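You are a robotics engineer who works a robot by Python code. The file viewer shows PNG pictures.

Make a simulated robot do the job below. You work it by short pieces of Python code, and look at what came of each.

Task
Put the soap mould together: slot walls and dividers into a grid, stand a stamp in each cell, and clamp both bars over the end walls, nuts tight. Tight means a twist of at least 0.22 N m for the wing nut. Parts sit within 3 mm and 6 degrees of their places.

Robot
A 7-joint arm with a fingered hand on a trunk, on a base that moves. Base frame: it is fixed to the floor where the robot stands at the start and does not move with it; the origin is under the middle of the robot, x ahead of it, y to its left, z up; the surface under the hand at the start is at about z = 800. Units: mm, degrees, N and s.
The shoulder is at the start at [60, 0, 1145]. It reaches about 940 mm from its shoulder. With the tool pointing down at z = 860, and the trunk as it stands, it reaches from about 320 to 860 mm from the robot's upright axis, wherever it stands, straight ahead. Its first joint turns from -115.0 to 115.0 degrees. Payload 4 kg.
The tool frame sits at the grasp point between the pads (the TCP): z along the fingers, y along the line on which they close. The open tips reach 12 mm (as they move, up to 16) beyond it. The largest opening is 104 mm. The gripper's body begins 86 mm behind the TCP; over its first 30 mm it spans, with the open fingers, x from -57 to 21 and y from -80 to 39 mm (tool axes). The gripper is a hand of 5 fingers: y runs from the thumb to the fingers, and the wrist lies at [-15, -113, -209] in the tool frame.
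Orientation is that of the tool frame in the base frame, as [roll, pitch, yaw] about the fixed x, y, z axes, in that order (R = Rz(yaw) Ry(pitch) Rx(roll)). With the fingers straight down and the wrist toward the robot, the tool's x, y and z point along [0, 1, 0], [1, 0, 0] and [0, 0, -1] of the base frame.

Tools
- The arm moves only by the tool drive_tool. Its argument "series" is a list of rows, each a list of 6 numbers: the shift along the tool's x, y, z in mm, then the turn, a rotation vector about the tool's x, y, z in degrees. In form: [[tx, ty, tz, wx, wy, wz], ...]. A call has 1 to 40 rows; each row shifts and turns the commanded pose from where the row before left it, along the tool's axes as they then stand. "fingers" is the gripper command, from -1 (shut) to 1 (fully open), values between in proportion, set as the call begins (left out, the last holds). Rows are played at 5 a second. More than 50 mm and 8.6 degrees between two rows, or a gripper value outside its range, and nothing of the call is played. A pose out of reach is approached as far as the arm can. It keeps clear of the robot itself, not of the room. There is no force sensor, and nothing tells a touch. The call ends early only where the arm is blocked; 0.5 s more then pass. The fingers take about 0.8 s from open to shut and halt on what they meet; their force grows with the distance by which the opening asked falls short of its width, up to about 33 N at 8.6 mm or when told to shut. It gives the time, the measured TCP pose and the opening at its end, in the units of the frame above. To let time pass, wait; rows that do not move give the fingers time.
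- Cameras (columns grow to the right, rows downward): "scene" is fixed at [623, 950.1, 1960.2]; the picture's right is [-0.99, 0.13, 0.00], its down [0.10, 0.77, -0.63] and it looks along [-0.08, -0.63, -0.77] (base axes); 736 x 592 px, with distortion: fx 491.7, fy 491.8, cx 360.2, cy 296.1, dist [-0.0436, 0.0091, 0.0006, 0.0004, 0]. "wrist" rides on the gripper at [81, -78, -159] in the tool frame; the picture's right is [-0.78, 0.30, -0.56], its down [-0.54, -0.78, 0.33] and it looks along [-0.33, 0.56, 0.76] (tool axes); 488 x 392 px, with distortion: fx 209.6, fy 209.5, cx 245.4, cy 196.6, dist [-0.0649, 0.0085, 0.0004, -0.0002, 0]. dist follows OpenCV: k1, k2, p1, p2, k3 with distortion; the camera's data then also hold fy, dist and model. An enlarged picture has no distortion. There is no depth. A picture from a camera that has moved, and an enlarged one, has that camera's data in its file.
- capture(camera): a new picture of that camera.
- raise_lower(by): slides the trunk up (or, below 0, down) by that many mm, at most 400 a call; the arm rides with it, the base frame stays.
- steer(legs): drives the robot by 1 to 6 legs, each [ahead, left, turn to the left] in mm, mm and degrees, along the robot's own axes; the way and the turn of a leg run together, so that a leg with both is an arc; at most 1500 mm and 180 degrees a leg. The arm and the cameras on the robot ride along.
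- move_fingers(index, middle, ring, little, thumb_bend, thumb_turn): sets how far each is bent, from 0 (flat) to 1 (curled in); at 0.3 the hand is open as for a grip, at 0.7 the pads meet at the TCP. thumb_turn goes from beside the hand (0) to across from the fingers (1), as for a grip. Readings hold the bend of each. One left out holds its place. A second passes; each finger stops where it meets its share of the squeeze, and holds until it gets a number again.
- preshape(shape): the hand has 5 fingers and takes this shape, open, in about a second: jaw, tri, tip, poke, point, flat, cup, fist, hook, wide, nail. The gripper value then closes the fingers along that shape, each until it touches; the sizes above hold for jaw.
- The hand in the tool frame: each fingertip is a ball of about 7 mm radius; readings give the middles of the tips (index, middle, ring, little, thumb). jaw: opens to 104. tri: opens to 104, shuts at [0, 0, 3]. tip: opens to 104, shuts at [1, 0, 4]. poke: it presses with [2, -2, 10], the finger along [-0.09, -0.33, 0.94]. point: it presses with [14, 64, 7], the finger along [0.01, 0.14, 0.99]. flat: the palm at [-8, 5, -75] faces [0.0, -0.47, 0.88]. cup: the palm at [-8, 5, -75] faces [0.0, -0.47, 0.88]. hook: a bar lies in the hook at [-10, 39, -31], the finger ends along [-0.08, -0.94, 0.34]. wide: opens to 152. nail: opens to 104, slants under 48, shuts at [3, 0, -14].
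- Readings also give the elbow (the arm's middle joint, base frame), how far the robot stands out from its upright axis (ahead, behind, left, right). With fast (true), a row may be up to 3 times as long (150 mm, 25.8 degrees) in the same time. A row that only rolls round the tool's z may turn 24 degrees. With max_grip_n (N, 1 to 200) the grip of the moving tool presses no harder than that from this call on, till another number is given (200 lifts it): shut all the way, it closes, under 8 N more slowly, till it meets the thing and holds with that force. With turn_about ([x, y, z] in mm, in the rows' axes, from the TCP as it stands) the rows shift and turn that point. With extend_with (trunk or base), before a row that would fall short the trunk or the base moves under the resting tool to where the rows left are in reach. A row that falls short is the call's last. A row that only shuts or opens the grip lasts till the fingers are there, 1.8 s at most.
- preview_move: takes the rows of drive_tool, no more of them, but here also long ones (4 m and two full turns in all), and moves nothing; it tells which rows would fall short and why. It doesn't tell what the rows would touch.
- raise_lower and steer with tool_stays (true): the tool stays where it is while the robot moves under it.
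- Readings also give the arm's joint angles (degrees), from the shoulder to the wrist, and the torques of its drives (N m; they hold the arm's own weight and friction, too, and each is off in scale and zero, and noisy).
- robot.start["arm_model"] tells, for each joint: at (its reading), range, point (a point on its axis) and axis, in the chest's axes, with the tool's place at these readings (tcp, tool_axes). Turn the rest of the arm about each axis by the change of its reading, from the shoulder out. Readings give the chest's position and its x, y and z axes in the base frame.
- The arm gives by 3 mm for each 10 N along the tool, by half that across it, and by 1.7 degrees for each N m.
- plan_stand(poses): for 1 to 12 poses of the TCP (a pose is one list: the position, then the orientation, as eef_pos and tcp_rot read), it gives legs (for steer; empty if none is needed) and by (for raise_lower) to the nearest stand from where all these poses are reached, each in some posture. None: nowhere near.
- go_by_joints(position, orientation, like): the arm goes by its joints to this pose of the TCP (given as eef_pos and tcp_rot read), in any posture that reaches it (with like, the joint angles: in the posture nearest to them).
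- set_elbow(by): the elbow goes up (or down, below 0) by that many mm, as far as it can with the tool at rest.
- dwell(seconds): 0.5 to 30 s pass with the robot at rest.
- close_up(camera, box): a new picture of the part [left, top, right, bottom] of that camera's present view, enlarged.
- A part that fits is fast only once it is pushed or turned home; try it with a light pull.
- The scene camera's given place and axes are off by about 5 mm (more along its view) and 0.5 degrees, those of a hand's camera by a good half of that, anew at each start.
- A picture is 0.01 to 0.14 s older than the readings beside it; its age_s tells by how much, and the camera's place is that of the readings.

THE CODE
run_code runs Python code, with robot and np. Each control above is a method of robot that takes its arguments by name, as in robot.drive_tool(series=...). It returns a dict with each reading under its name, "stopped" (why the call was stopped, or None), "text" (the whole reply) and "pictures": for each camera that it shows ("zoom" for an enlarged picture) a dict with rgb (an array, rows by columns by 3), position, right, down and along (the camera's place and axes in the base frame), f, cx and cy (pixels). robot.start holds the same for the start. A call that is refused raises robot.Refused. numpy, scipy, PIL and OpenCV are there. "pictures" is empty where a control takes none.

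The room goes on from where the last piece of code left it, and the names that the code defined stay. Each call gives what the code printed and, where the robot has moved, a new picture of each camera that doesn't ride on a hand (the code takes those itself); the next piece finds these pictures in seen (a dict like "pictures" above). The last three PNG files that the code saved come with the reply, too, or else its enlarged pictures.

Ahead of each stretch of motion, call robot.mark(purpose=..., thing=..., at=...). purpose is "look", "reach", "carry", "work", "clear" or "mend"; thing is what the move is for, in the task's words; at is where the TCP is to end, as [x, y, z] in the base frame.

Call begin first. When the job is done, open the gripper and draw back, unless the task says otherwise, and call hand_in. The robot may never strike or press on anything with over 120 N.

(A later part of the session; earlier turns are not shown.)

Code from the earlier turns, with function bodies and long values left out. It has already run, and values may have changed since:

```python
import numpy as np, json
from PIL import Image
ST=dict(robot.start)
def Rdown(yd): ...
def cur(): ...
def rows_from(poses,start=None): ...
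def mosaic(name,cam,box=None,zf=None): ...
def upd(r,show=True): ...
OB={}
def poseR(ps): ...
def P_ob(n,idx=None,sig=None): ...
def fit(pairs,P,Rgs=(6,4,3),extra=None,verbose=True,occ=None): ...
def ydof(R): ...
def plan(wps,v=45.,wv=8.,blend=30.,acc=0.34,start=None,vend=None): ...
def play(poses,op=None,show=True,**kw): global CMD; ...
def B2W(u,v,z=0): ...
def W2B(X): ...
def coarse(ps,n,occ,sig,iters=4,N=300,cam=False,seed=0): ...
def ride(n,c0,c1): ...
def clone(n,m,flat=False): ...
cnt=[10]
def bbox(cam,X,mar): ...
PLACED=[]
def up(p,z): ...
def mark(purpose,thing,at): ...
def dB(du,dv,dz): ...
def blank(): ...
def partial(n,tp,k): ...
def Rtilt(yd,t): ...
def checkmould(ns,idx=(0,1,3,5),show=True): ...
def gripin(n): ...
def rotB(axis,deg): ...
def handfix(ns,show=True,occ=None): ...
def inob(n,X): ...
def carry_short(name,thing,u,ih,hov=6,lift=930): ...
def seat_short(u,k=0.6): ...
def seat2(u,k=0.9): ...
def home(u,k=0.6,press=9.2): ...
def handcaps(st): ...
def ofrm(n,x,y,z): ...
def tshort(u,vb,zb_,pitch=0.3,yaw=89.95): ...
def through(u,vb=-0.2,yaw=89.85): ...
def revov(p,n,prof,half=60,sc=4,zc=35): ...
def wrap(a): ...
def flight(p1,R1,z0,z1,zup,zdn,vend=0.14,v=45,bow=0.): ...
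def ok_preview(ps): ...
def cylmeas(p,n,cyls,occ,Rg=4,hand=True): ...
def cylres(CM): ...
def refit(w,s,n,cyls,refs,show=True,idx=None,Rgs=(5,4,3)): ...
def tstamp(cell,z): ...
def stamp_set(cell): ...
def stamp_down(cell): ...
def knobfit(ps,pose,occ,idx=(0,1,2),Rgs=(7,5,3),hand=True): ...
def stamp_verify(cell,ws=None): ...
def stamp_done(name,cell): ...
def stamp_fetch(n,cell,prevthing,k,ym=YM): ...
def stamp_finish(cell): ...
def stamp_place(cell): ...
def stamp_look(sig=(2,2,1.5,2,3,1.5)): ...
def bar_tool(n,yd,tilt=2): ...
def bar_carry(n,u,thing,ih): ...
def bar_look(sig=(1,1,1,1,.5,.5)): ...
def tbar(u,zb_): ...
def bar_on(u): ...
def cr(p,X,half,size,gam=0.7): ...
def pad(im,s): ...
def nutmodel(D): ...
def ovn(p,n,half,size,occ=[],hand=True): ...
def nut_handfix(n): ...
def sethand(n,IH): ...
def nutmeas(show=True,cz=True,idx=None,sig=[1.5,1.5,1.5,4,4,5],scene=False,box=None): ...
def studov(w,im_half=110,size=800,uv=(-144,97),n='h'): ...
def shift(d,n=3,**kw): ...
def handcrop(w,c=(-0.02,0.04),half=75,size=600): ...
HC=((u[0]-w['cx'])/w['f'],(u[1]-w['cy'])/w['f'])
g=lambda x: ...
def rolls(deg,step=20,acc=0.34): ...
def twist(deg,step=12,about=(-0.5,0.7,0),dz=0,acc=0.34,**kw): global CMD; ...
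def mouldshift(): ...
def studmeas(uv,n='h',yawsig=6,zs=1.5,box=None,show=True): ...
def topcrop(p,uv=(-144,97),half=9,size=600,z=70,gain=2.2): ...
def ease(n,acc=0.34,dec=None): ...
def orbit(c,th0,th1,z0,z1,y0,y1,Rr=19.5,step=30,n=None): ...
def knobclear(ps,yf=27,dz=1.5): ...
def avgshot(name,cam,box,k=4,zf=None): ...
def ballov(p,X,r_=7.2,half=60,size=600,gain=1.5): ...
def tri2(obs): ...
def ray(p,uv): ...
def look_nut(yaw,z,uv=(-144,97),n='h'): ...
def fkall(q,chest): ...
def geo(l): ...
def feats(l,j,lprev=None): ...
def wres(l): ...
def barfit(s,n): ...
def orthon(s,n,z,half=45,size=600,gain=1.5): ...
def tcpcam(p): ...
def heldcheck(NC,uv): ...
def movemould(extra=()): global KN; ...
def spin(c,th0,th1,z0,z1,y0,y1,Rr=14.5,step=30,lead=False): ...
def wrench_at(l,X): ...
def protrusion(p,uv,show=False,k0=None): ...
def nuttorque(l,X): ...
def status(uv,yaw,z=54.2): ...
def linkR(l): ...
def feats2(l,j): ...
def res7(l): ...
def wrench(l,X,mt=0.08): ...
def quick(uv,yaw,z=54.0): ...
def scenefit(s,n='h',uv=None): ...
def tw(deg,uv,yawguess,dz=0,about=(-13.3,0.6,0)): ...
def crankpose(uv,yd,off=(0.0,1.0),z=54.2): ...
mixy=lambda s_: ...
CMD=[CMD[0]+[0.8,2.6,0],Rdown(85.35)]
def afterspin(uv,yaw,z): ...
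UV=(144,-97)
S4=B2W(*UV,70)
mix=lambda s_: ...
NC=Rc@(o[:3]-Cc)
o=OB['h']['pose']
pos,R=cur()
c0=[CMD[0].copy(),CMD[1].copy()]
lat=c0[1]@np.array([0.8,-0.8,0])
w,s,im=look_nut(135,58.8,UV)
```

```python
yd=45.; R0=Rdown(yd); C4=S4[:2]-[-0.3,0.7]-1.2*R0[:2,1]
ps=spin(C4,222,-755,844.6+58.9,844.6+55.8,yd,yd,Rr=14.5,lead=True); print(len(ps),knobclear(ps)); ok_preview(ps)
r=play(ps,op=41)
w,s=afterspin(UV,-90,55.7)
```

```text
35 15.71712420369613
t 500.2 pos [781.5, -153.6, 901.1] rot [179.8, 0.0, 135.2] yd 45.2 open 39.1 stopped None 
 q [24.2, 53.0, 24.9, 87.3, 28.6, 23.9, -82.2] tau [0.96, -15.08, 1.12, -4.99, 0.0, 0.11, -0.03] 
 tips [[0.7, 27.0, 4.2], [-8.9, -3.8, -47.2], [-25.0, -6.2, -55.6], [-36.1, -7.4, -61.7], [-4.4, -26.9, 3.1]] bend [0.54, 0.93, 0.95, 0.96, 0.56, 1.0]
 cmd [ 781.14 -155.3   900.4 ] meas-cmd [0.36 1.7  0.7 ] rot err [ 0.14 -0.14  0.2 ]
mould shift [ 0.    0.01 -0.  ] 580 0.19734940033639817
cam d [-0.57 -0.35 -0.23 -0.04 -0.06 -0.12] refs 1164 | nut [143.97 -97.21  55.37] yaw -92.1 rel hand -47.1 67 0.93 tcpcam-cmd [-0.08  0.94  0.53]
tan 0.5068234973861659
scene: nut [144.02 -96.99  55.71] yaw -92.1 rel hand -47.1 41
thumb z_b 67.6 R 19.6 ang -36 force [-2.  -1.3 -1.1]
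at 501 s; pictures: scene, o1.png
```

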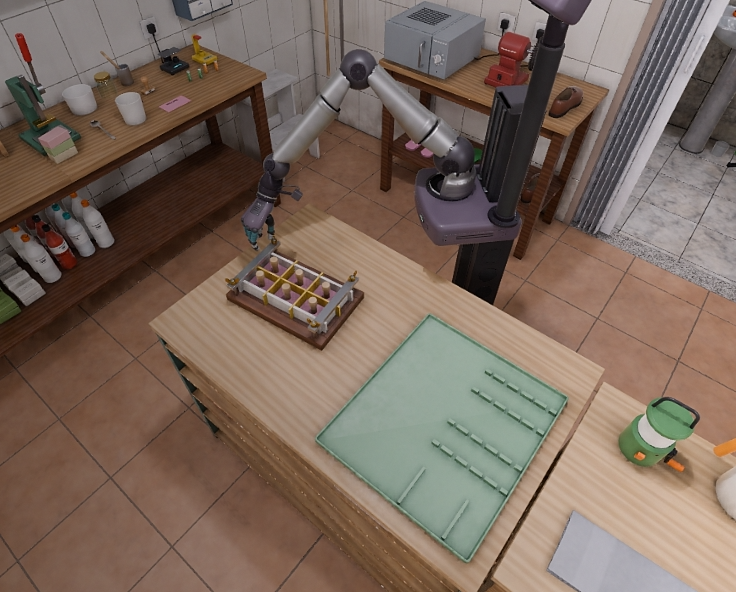

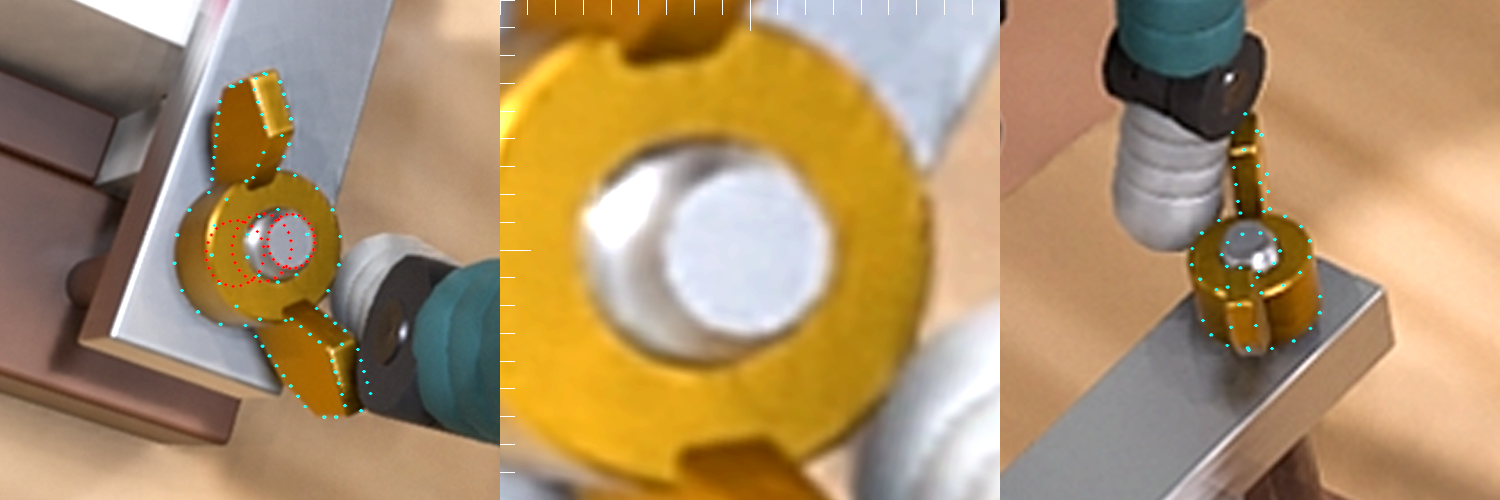

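```python
ps=spin(C4,-35,-526,900.2,898.7,yd,yd,Rr=14.5)
pg,Rg_=crankpose(UV,74,off=(-0.3,0.7)); back=np.array([np.cos(np.radians(256)),np.sin(np.radians(256)),0])
pe=ps[-1][0]
ps2=plan([(pe+back*7+[0,0,5],R0),(up(pe+back*8,916),Rdown(yd+6)),(up(pg,922),Rg_)],v=10,wv=8,blend=10,acc=0.45,start=ps[-1]); print(len(ps),len(ps2))
r=play(ps+[ps[-1]]+ps2)
r=upd(robot.preshape(shape='jaw'))
w,s=afterspin(UV,170,54.2); print('tcpcam-cmd',tcpcam(w)-CMD[0])
```

```text
19 7
t 506.9 pos [735.0, -161.3, 923.1] rot [179.9, 0.1, 163.9] yd 73.9 open 41.5 stopped None 
 q [29.3, 53.0, 28.6, 84.5, 20.7, 45.1, -100.4] tau [-0.58, -15.62, 2.11, -6.05, 0.41, 0.29, 0.06] 
 tips [[0.7, 27.0, 4.2], [-8.9, -3.8, -47.2], [-25.0, -6.2, -55.6], [-36.1, -7.4, -61.7], [0.4, -27.9, 3.2]] bend [0.54, 0.93, 0.95, 0.96, 0.54, 1.0]
 cmd [ 735.76 -162.16  922.  ] meas-cmd [-0.76  0.86  1.1 ] rot err [ 0.07 -0.12 -0.1 ]
t 507.8 pos [735.3, -161.0, 923.4] rot [179.9, 0.0, 163.9] yd 73.9 open 100.4 stopped None 
 q [29.2, 52.9, 28.6, 84.4, 20.7, 45.1, -100.3] tau [0.07, -15.91, 2.39, -5.73, 0.49, 0.24, 0.0] 
 tips [[6.4, 55.1, 3.9], [-10.8, 52.5, 3.6], [-28.0, 50.3, 1.7], [-42.4, 48.3, -15.6], [-0.2, -59.2, 2.0]] bend [0.32, 0.35, 0.37, 0.41, 0.3, 0.97]
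mould shift [-0.02  0.01  0.01] 581 0.20056152651517756
cam d [ 0.28  0.32  0.96 -0.08 -0.08  0.06] refs 1236 | nut [144.01 -97.02  53.54] yaw 180.8 rel hand 16.8 54 0.61 tcpcam-cmd [ 0.85  0.47 -0.03]
tan 0.671029790394611
scene: nut [144.01 -96.98  53.23] yaw 182.0 rel hand 18.0 6
thumb z_b 89.7 R 61.0 ang -118 force [ 0.  -0.   0.7]
tcpcam-cmd [ 0.85  0.47 -0.03]
at 508 s; pictures: scene, o1.png
```

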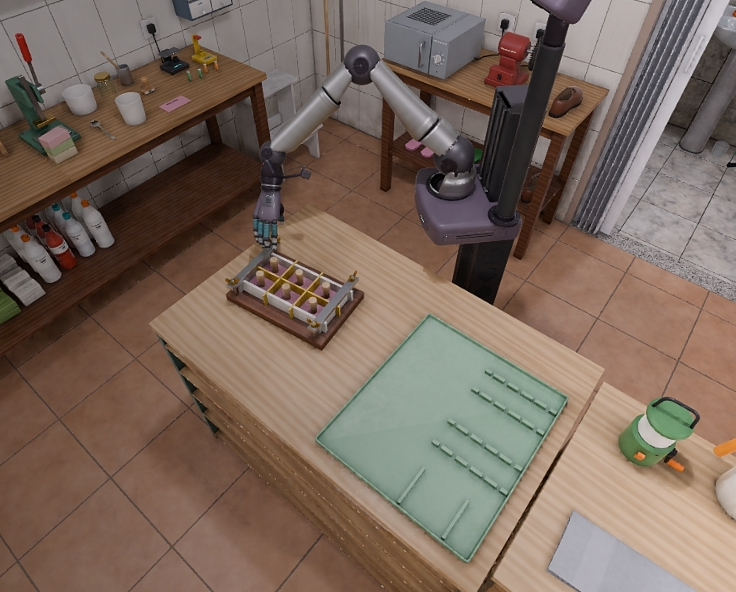

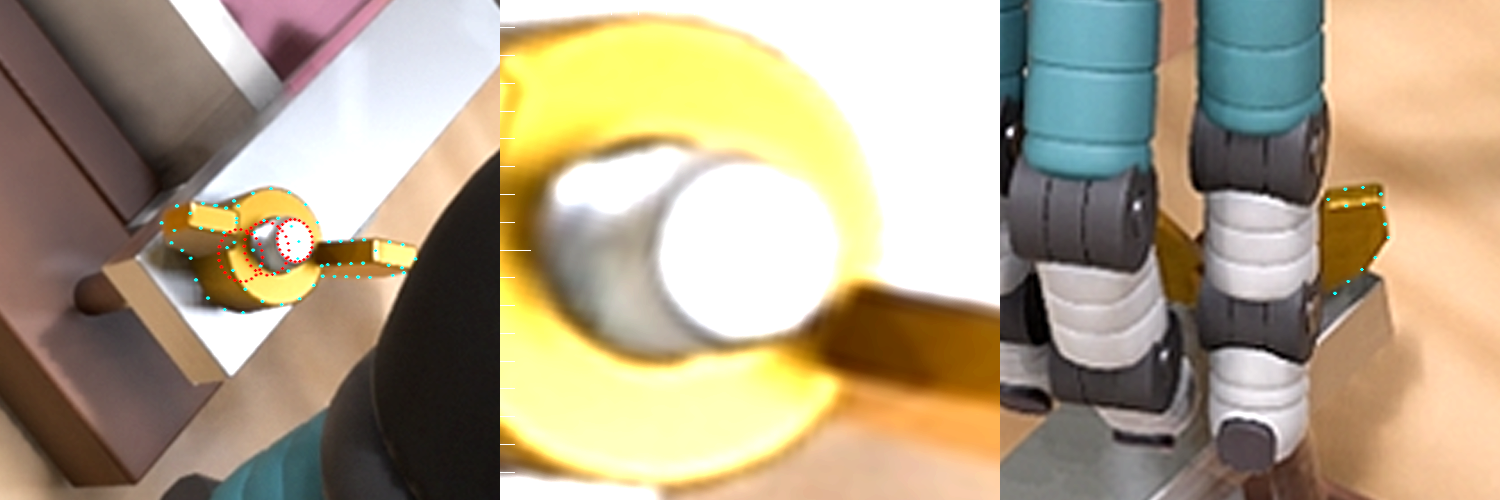

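```python
pg,Rg_=crankpose(UV,85,off=(0.0,0.6)); pg[2]-=0.3
ps=plan([(pg,Rg_)],v=9,wv=8,acc=0.34); print(len(ps),knobclear(ps,30))
mark('reach','fourth wing nut',pg)
r=play(ps,op=46,max_grip_n=20)
w=status(UV,181); print('nut in tool',cur()[1].T@(B2W(*UV,54.2)-tcpcam(w)))
```

```text
5 26.297205239876
t 509.4 pos [734.0, -164.3, 897.0] rot [179.9, 0.1, 175.0] yd 85.0 open 44.8 stopped None 
 q [28.5, 58.3, 29.0, 79.0, 15.9, 51.8, -107.3] tau [-0.31, -16.19, 2.38, -5.78, 0.42, 0.41, 0.0] 
 tips [[6.6, 30.0, 3.2], [-11.2, 29.6, 4.6], [-26.6, 31.6, 0.0], [-41.8, 31.7, -12.0], [-0.2, -30.7, 3.4]] bend [0.52, 0.52, 0.52, 0.52, 0.53, 1.0]
 cmd [ 735.06 -164.77  898.27] meas-cmd [-1.06  0.47 -1.27] rot err [ 0.09 -0.11  0.  ]
cam d [-0.25  0.07  0.2   0.05 -0.12  0.1 ] refs 1039 | nut [144.06 -97.05  53.77] yaw 180.8 rel hand 5.8 36 0.6 tcpcam-cmd [-0.25 -0.05 -0.52]
tan 0.7858265034955454
torque -0.05 +- 0.04 wres [-0.05  0.13 -0.02] force [-0.58  0.12 -0.07]
nut in tool [-14.57   1.14  13.41]
at 509 s; pictures: scene, o1.png
```

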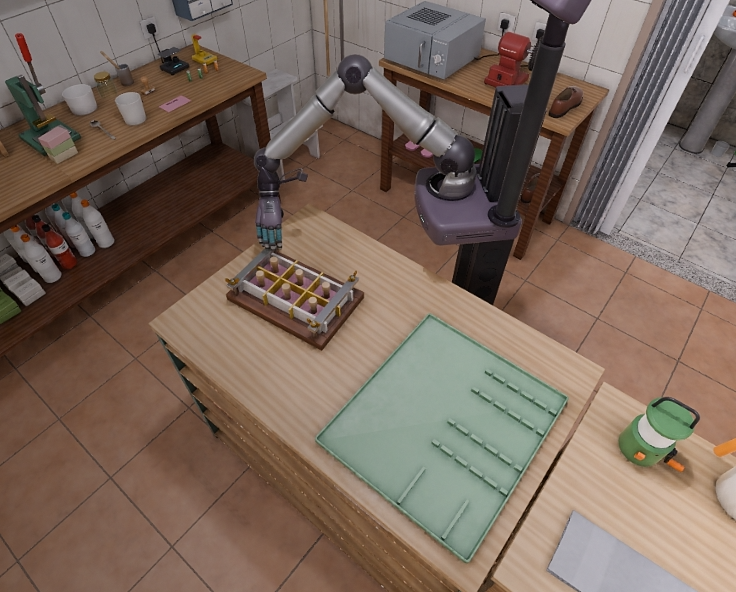

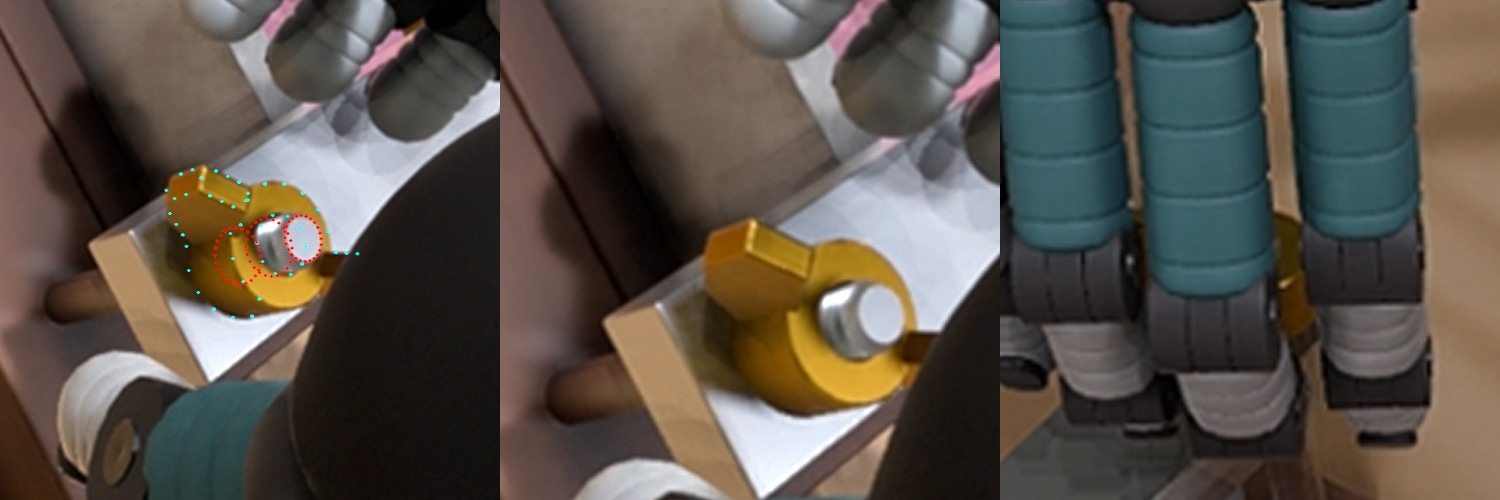

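```python
mark('work','fourth wing nut',CMD[0])
r=upd(robot.move_fingers(ring=0.72,thumb_bend=0.72)); print(wrench(ST,B2W(*UV,68)))
w,s=tw(45,UV,125,dz=-0.8,about=(-14.4,0.8,0))
```

```text
t 510.9 pos [734.4, -164.3, 896.7] rot [179.8, 0.2, 175.2] yd 85.2 open 18.1 stopped None 
 q [28.5, 58.3, 29.0, 79.0, 15.9, 51.8, -107.3] tau [-0.62, -17.03, 2.52, -4.82, 0.51, 0.75, 0.09] 
 tips [[6.6, 30.0, 3.2], [-11.2, 29.6, 4.6], [-27.2, 3.7, -1.9], [-41.8, 31.7, -12.0], [2.5, -1.2, 1.3]] bend [0.52, 0.52, 0.71, 0.52, 0.74, 1.0]
(array([-1.89, -0.19,  2.05]), np.float64(0.003791097995756833), np.float64(0.06072038052106855))
t 512.9 pos [739.8, -154.1, 898.4] rot [179.9, -0.2, 130.2] yd 40.2 open 22.5 stopped None 
 q [28.5, 49.5, 28.4, 98.2, 33.4, 15.0, -84.7] tau [-0.27, -16.17, 2.15, -5.01, 0.3, -0.06, 0.13] 
 tips [[6.6, 30.0, 3.2], [-11.2, 29.6, 4.6], [-26.9, 4.2, -2.5], [-41.8, 31.7, -12.0], [-1.1, -6.6, 0.6]] bend [0.52, 0.52, 0.71, 0.52, 0.65, 1.0]
 cmd [ 739.61 -154.71  899.07] meas-cmd [ 0.19  0.61 -0.67] rot err [0.22 0.05 0.2 ]
torque 0.13 +- 0.06 (wrist only 0.11) force on nut, tool axes [ 0.8 -1.8 -3.2]
scene: nut [143.98 -97.    53.77] yaw 121.1 rel hand -8.9 24
at 513 s; pictures: scene, o1.png
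```

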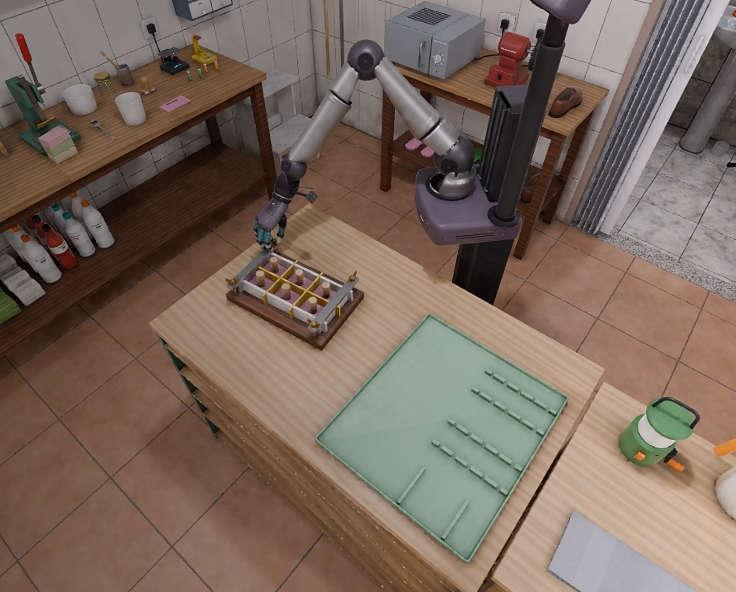

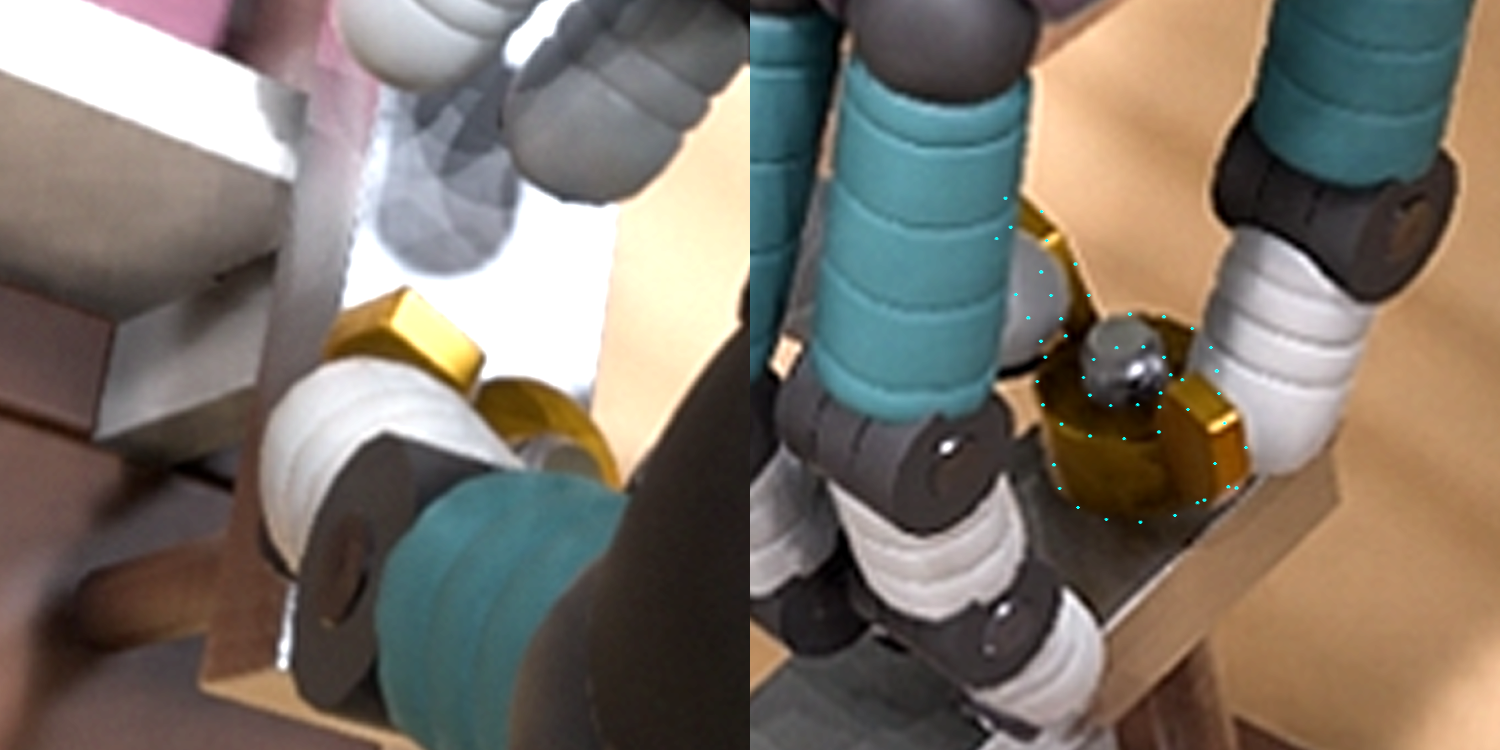

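```python
r=upd(robot.move_fingers(thumb_bend=0.80),show=False); print(wrench(ST,B2W(*UV,68)),ST['fingertips'][4])
w,s=tw(45,UV,88,dz=0.3,about=(-14.4,0.8,0))
```

```text
(array([-1.27,  2.42,  2.  ]), np.float64(0.02891693385086), np.float64(0.06255151015415499)) [0.8, -1.7, 0.5]
t 515.8 pos [749.8, -150.1, 898.8] rot [179.9, -0.3, 85.7] yd -4.3 open 22.9 stopped None 
 q [5.8, 43.1, 11.2, 104.7, 64.1, -10.9, -63.0] tau [0.32, -14.2, -0.26, -5.8, 0.09, -1.11, 0.13] 
 tips [[6.6, 30.0, 3.2], [-11.2, 29.6, 4.6], [-27.2, 8.5, -1.1], [-41.8, 31.7, -12.0], [-2.1, -7.4, 1.3]] bend [0.52, 0.52, 0.7, 0.52, 0.69, 1.0]
 cmd [ 749.94 -150.82  898.77] meas-cmd [-0.14  0.72  0.03] rot err [ 0.29 -0.12  0.7 ]
torque 0.24 +- 0.06 (wrist only 0.24) force on nut, tool axes [-1.   0.7  1.1]
scene: nut [143.98 -97.03  53.61] yaw 88.7 rel hand 3.7 18
at 516 s; pictures: scene, o1.png
```

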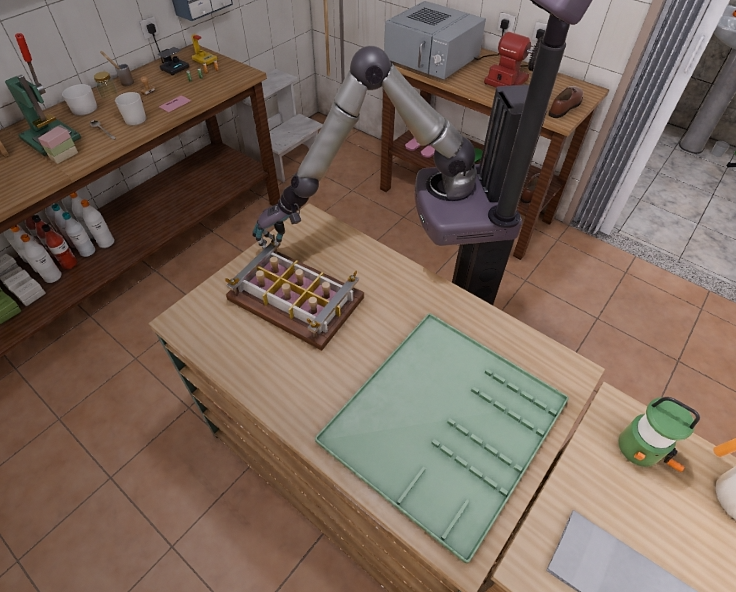

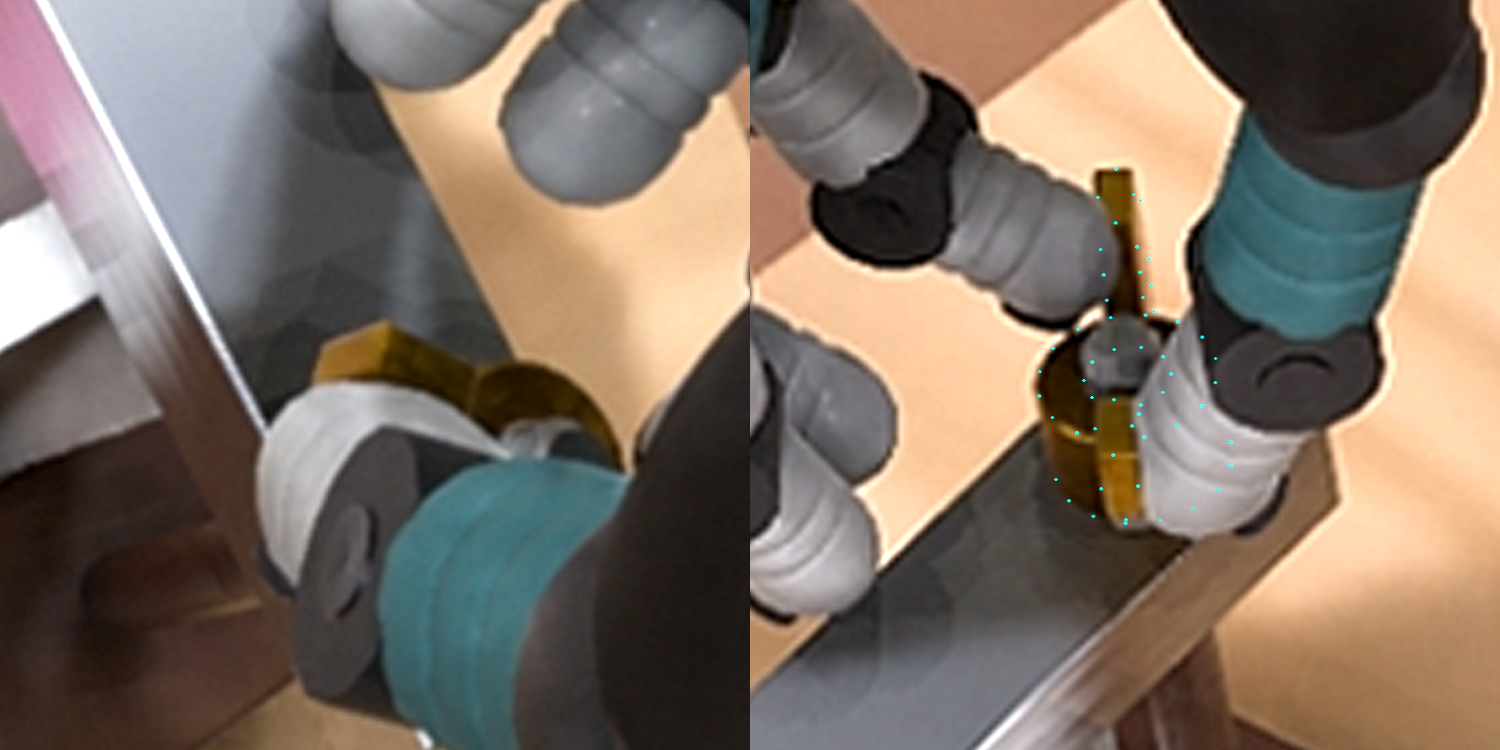

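```python
r=upd(robot.move_fingers(ring=0.79,thumb_bend=0.86),show=False); print(wrench(ST,B2W(*UV,68)),ST['fingertips'][2],ST['fingertips'][4])
w,s=tw(20,UV,75,about=(-14.4,0.8,0))
```

```text
(array([ 4.27, -0.3 , -2.4 ]), np.float64(0.24575331459592495), np.float64(0.05961896057601662)) [-27.4, 9.0, -1.1] [-0.3, -5.1, 0.7]
t 518.1 pos [754.1, -150.3, 898.7] rot [-179.9, 0.1, 65.7] yd -24.3 open 23.3 stopped None 
 q [-2.3, 43.9, 7.7, 102.0, 91.8, -23.0, -68.6] tau [0.23, -14.12, -0.34, -6.96, -0.04, -0.78, 0.24] 
 tips [[6.6, 30.0, 3.2], [-11.2, 29.6, 4.6], [-26.7, 11.7, -1.2], [-41.8, 31.7, -12.0], [-1.7, -7.2, 1.8]] bend [0.52, 0.52, 0.68, 0.52, 0.69, 1.0]
 cmd [ 754.84 -151.84  898.77] meas-cmd [-0.74  1.54 -0.07] rot err [-0.05  0.13  0.7 ]
torque 0.30 +- 0.06 (wrist only 0.29) force on nut, tool axes [0.4 2.2 2. ]
scene: nut [144.04 -96.98  53.57] yaw 75.4 rel hand 10.4 12
at 518 s; pictures: scene, o1.png
```

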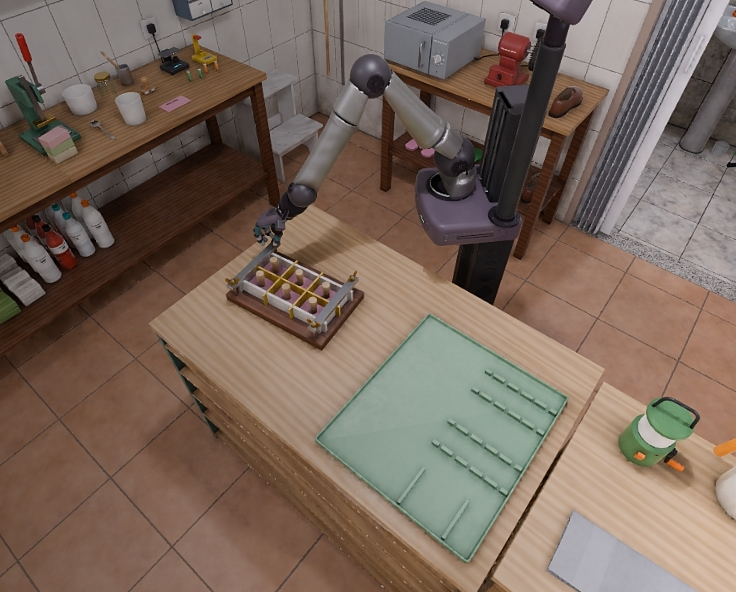

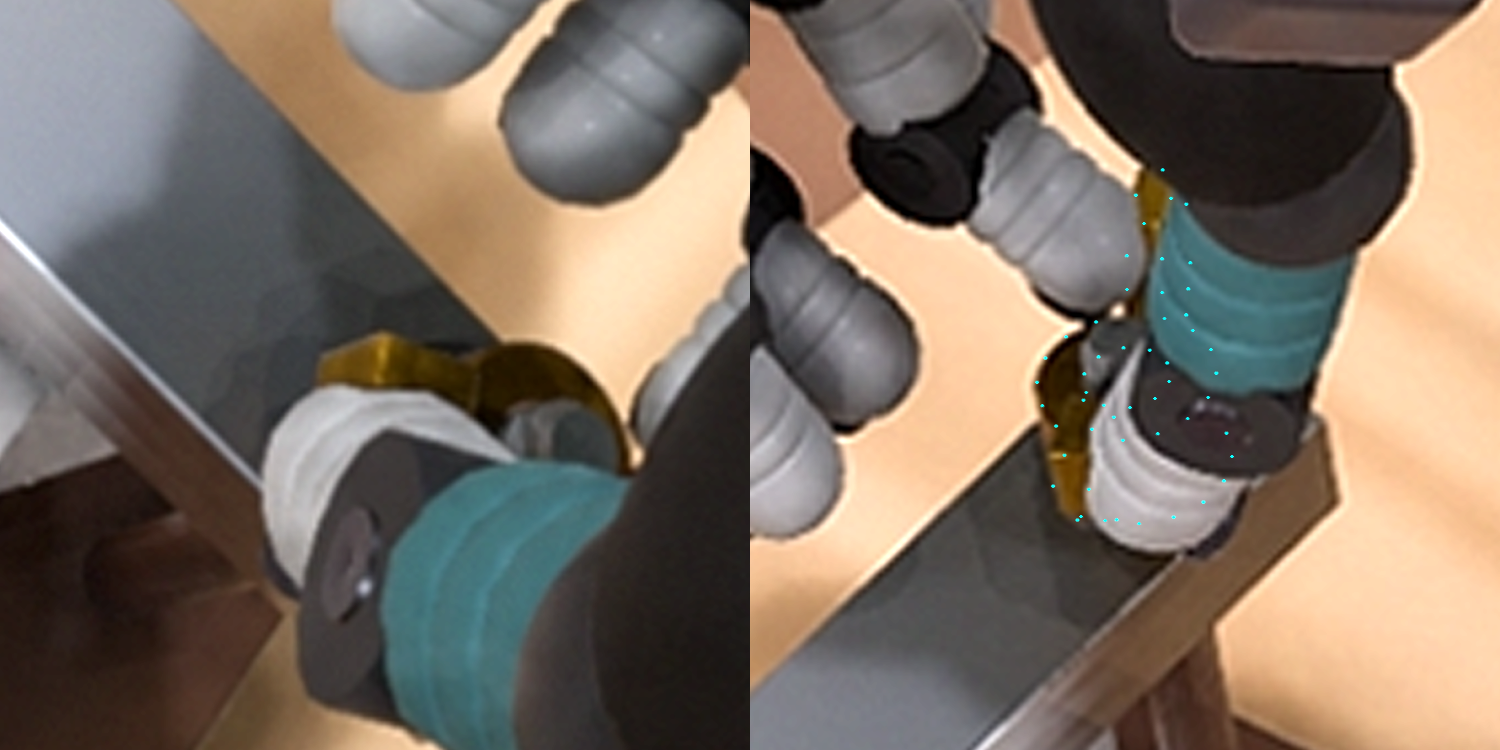

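```python
r=twist(13,7,about=(-14.4,0.8,0),acc=0.5)
w,s=quick(UV,69)
```

```text
t 519.3 pos [756.1, -151.0, 898.9] rot [-179.9, 0.1, 53.1] yd -36.9 open 25.3 stopped None 
 q [-3.7, 45.5, 9.2, 98.6, 101.8, -32.5, -66.9] tau [1.74, -13.87, -1.17, -5.79, -0.07, -1.45, 0.23] 
 tips [[6.6, 30.0, 3.2], [-11.2, 29.6, 4.6], [-26.6, 13.3, -0.4], [-41.8, 31.7, -12.0], [-4.2, -8.0, 2.3]] bend [0.52, 0.52, 0.67, 0.52, 0.68, 1.0]
 cmd [ 757.71 -153.39  898.77] meas-cmd [-1.61  2.39  0.13] rot err [-0.02  0.14  1.1 ]
torque 0.36 +- 0.06 (wrist only 0.39) force on nut, tool axes [-1.9  1.5  1.7]
at 519 s; pictures: scene, o1.png
```

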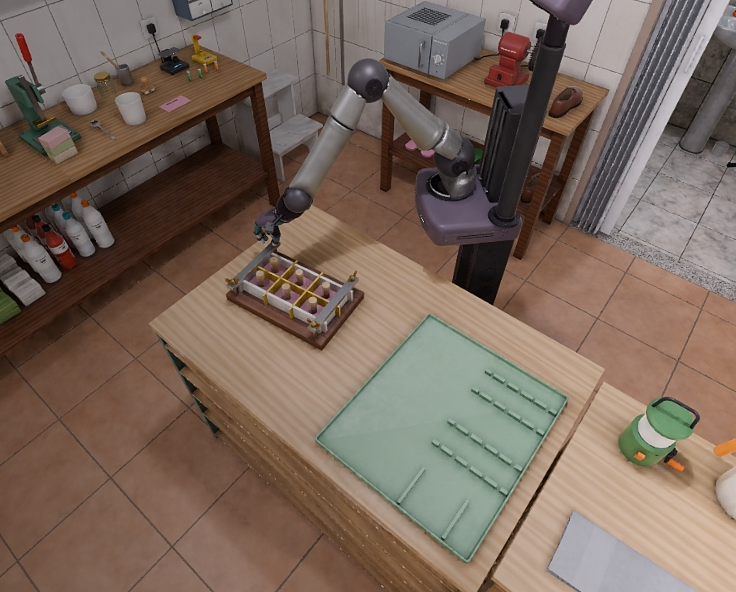

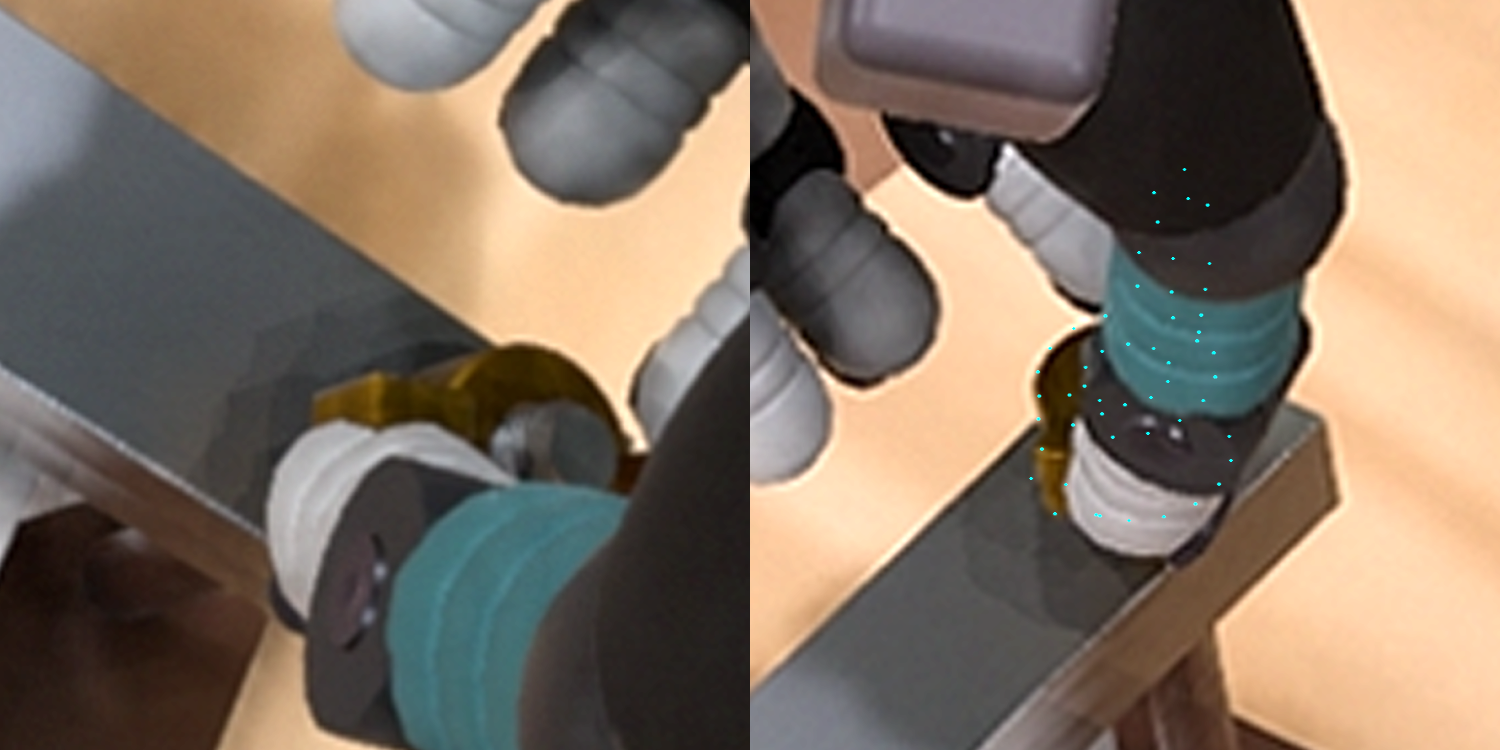

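```python
mark('clear','fourth wing nut',up(CMD[0],912))
p0,R0_=CMD[0].copy(),CMD[1].copy()
r=play([(p0+[0,0,1],R0_),(p0+[0,0,6],R0_),(p0+[0,0,13],R0_)],op=46)
w,s=quick(UV,70); scenefit(s,uv=UV); clone('h','mN4'); PLACED.append('mN4')
s=mouldshift(); movemould(); barfit(s,'mB1')
S3=B2W(144,97,70); s=avgshot('stx','scene',bbox('scene',np.array([S3+[40,40,-50],S3+[-40,-40,30]]),5)); scenefit(s,'mN3',(144,97))
Image.fromarray(np.hstack([g(ovn(s,'mN3',60,600,hand=False)),g(handcrop(w,HC,85,600))])).save('o1.png')
UV=(144,97); ydg=(OB['mN3']['pose'][5]+90-6)%180; print(ydg)
pg,Rg_=crankpose(UV,ydg,off=(0.3,0.3))
p0,R0_=CMD[0].copy(),CMD[1].copy(); y0_=ydof(R0_); mixy=lambda s_:Rdown(y0_+(ydg-y0_)*s_)
wps=[(up(p0,932),mixy(.06)),(up(p0*.5+pg*.5,945),mixy(.5)),(up(pg,930),mixy(.93)),(pg,Rg_)]
ps=plan(wps,v=16,wv=8.3,blend=25,acc=0.34,vend=0.25); print(len(ps),knobclear(ps,30)); ok_preview(ps)
```

```text
t 520.6 pos [757.2, -152.6, 912.1] rot [180.0, 0.0, 52.1] yd -37.9 open 46.6 stopped None 
 q [-3.0, 44.1, 10.3, 98.4, 104.0, -34.0, -69.0] tau [0.08, -15.31, 0.43, -6.08, -0.24, -0.42, -0.01] 
 tips [[6.6, 30.0, 3.2], [-11.6, 31.0, 3.9], [-27.7, 30.3, -0.1], [-42.8, 33.4, -12.2], [-1.2, -30.7, 3.3]] bend [0.52, 0.52, 0.53, 0.51, 0.52, 1.0]
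 cmd [ 757.71 -153.39  911.77] meas-cmd [-0.51  0.79  0.33] rot err [-0.  -0.   0.1]
torque -0.02 +- 0.06 (wrist only -0.02) force on nut, tool axes [-0.5 -0.9 -0.8]
scene: nut [144.05 -96.96  53.69] yaw 72.2 rel hand 20.2 31
mould shift [ 0.01 -0.01 -0.  ] 581 0.2072280016536123
   s207 tb2 163 / 166 med|r| 0.33
mB1 [144.56   0.7   54.36] [ 0.   -0.24 50.78] ends z [144.74  97.7   54.76] [144.37 -96.3   53.96]
scene: nut [143.98  96.94  53.88] yaw -5.0 rel hand -57.0 50
79.04376688716206
18 38.67667396328821
would fall short: row 11, 12, 13, 14, 15, 16, 17, 18 (row 11: joint 7 at its end (1 is at the shoulder); short by 5.0 mm and 3.0 degrees; another posture of the arm reaches the last pose; with extend_with the robot looks for a place from which the rows are in reach)
Traceback (most recent call last):
  File "code206", line 12, in <module>
    ps=plan(wps,v=16,wv=8.3,blend=25,acc=0.34,vend=0.25); print(len(ps),knobclear(ps,30)); ok_preview(ps)
                                                                                           ~~~~~~~~~~^^^^
  File "code78", line 13, in ok_preview
    if not t.startswith('every row'): print(t); raise RuntimeError('out of reach')
                                                ^^^^^^^^^^^^^^^^^^^^^^^^^^^^^^^^^^
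RuntimeError: out of reach
at 521 s; pictures: scene, o1.png
```

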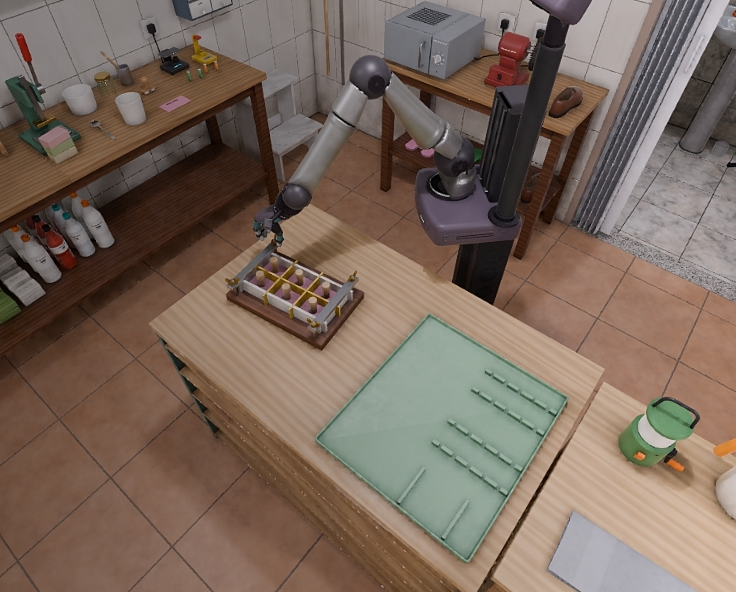

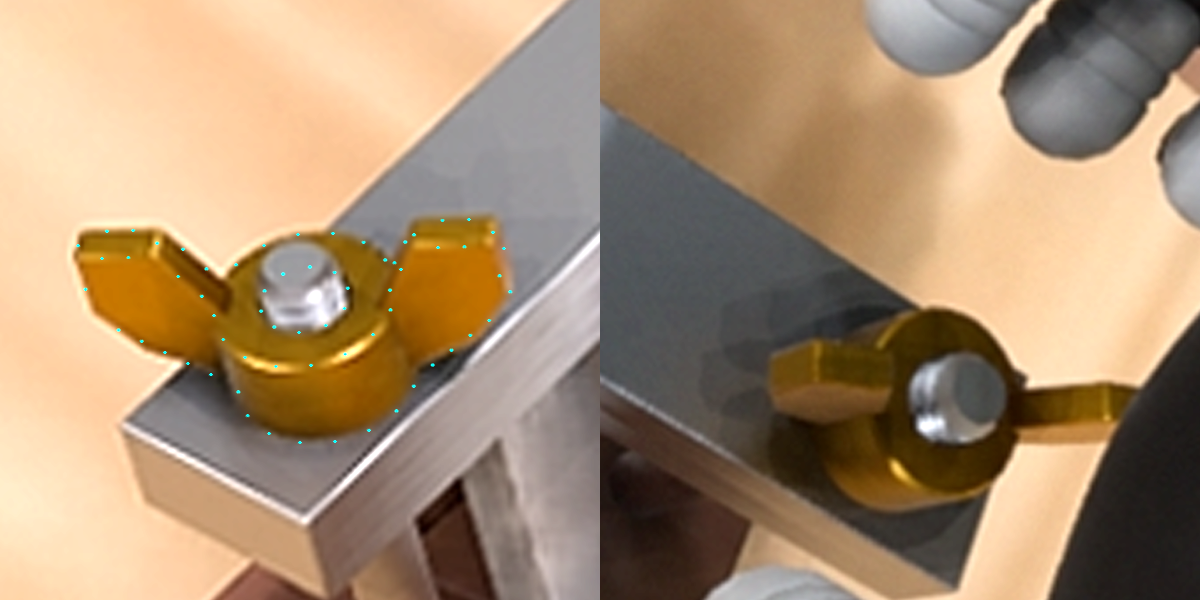

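```python
for fr,ya in ((0.15,20),(0.1,30),(0.05,40),(0.0,45)):
    wps=[(up(p0,930),Rdown(y0_+12)),(up(p0*(1-fr)+pg*fr,940),Rdown(ya)),(up(pg,935),Rdown(ydg-5)),(pg,Rg_)]
    ps=plan(wps,v=30,wv=8.3,blend=30,acc=0.34,vend=0.16)
    t=robot.preview_move(series=rows_from(ps))['text'].split('\n')[0]; print(fr,ya,len(ps),t[:160])
    if t.startswith('every row'): break
print(np.array(rows_from(ps)).round(1))
```

```text
0.15 20 19 would fall short: row 11, 12, 13, 14, 15, 16, 17, 18, 19 (row 11: joint 7 at its end (1 is at the shoulder); short by 11.0 mm and 4.0 degrees; another posture o
0.1 30 19 would fall short: row 11, 12, 13, 14, 15, 16, 17, 18, 19 (row 11: joint 7 at its end (1 is at the shoulder); short by 14.0 mm and 4.0 degrees; another posture o
0.05 40 20 would fall short: row 11, 12, 13, 14, 15, 16, 17, 18, 20 (row 11: joint 7 at its end (1 is at the shoulder); short by 14.0 mm and 7.0 degrees; another posture o
0.0 45 21 would fall short: row 11, 12, 13, 14, 15, 16, 17, 18, 19, 20, 21 (row 11: joint 7 at its end (1 is at the shoulder); short by 4.0 mm and 7.0 degrees; another po
[[ 0.   0.  -4.2  0.   0.  -2.8]
 [ 0.   0.  -8.1  0.   0.  -5.5]
 [ 0.   0.  -6.4  0.   0.  -8.1]
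 [-0.  -0.  -1.3  0.   0.  -8.1]
 [ 0.   0.  -1.1  0.   0.  -8.1]
 [ 0.   0.  -1.1  0.   0.  -8.1]
 [ 0.   0.  -1.1  0.   0.  -8.1]
 [ 0.   0.  -1.1  0.   0.  -8.1]
 [ 0.   0.  -1.1  0.   0.  -8.1]
 [ 0.   0.  -1.1  0.   0.  -8.1]
 [ 1.5  4.3 -0.8  0.   0.  -8.1]
 [ 3.7 18.2  0.1  0.   0.  -5.6]
 [ 3.  28.7  0.8  0.   0.  -4.9]
 [ 0.5 29.3  0.8  0.   0.  -4.9]
 [-2.  29.2  0.8  0.   0.  -4.9]
 [-4.3 27.8  0.8  0.   0.  -4.7]
 [-5.3 22.   1.5  0.   0.  -3.9]
 [-3.   9.5  9.1  0.   0.  -2.9]
 [-0.5  1.3 12.8  0.   0.  -1.9]
 [ 0.   0.   9.4  0.   0.  -1.3]
 [ 0.   0.   4.7  0.   0.  -0.6]]
at 521 s; pictures: scene
```

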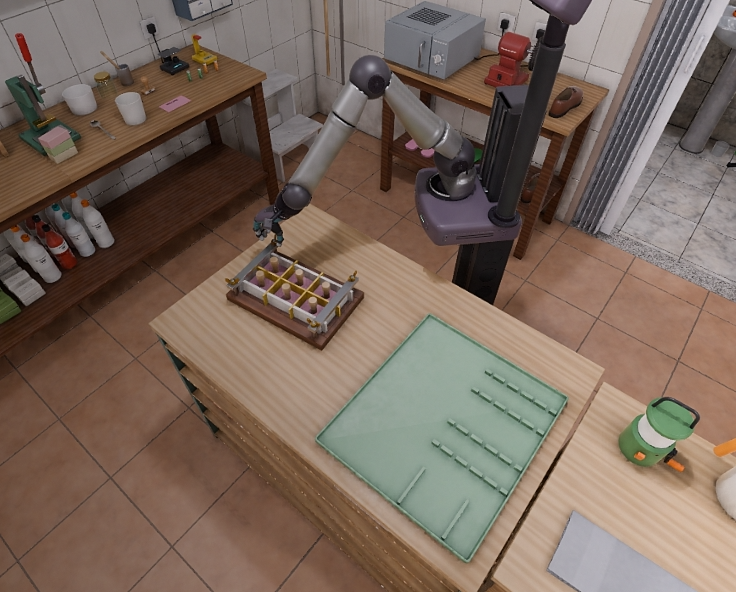

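```python
ok=None
for dx,zz in ((-25,926),(-40,926),(-60,926),(-80,926)):
    wps=[(up(p0,zz),Rdown(y0_+10)),(up(p0+[dx,5,0],zz+2),Rdown(-8)),(up(p0+[dx*.8,25,0],zz+6),Rdown(32)),(up(pg,932),Rdown(ydg-5)),(pg,Rg_)]
    ps=plan(wps,v=32,wv=8.3,blend=30,acc=0.34,vend=0.14)
    t=robot.preview_move(series=rows_from(ps))['text'].split('\n')[0]; print(dx,zz,len(ps),t[:120])
    if t.startswith('every row'): ok=ps; break
for p_,R_ in ps: print(p_.round(0),round(ydof(R_)))
print(knobclear(ps,30))
```

```text
-25 926 19 every row is in reach
[ 758. -153.  916.] -35
[ 757. -153.  923.] -30
[ 750. -152.  927.] -22
[ 740. -150.  927.] -13
[ 734. -147.  928.] -5
[ 734. -143.  929.] 3
[ 735. -139.  930.] 11
[ 736. -135.  931.] 19
[ 738. -130.  932.] 27
[ 749. -118.  932.] 35
[770. -97. 932.] 43
[793. -75. 932.] 51
[815. -54. 932.] 59
[834. -35. 932.] 66
[849. -20. 931.] 71
[856. -13. 924.] 75
[857. -12. 912.] 77
[857. -12. 903.] 78
[857. -12. 899.] 79
27.6149522011995
at 521 s; pictures: scene
```

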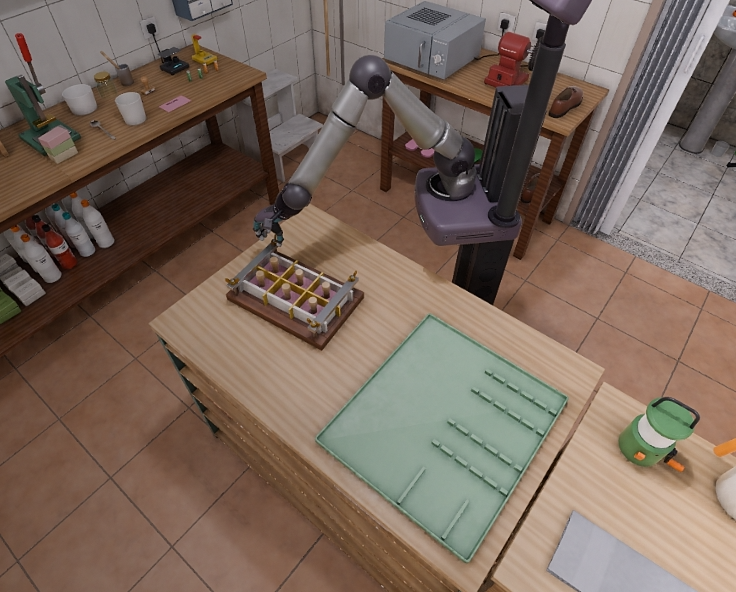

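```python
mark('reach','third wing nut',pg)
r=play(ok)
PLACED.remove('mN3'); w=status(UV,-5); print('nut in tool',cur()[1].T@(B2W(*UV,54.2)-tcpcam(w)))
```

```text
t 525.4 pos [858.3, -11.5, 898.7] rot [-179.9, -0.1, 168.8] yd 78.8 open 45.8 stopped None 
 q [-0.4, 70.2, 11.7, 46.5, 29.8, 57.4, -90.6] tau [0.26, -20.49, 1.11, -7.28, 0.5, 0.01, 0.0] 
 tips [[6.6, 30.0, 3.2], [-11.2, 29.9, 4.7], [-27.7, 30.3, -0.1], [-42.4, 31.8, -11.1], [0.1, -30.9, 3.3]] bend [0.52, 0.52, 0.53, 0.53, 0.52, 1.0]
 cmd [857.31 -12.47 898.57] meas-cmd [0.99 0.97 0.13] rot err [-0.08  0.12 -0.24]
cam d [-0.47 -0.62  0.44 -0.07 -0.04  0.04] refs 1006 | nut [144.09  96.92  54.13] yaw -4.7 rel hand 6.2 38 0.69 tcpcam-cmd [ 0.05  0.98 -0.2 ]
tan 0.7712207334521981
torque -0.03 +- 0.05 wres [-0.02  0.02 -0.02] force [-0.06  0.09 -0.05]
nut in tool [-14.8   -0.04  13.97]
at 525 s; pictures: scene, o1.png
```

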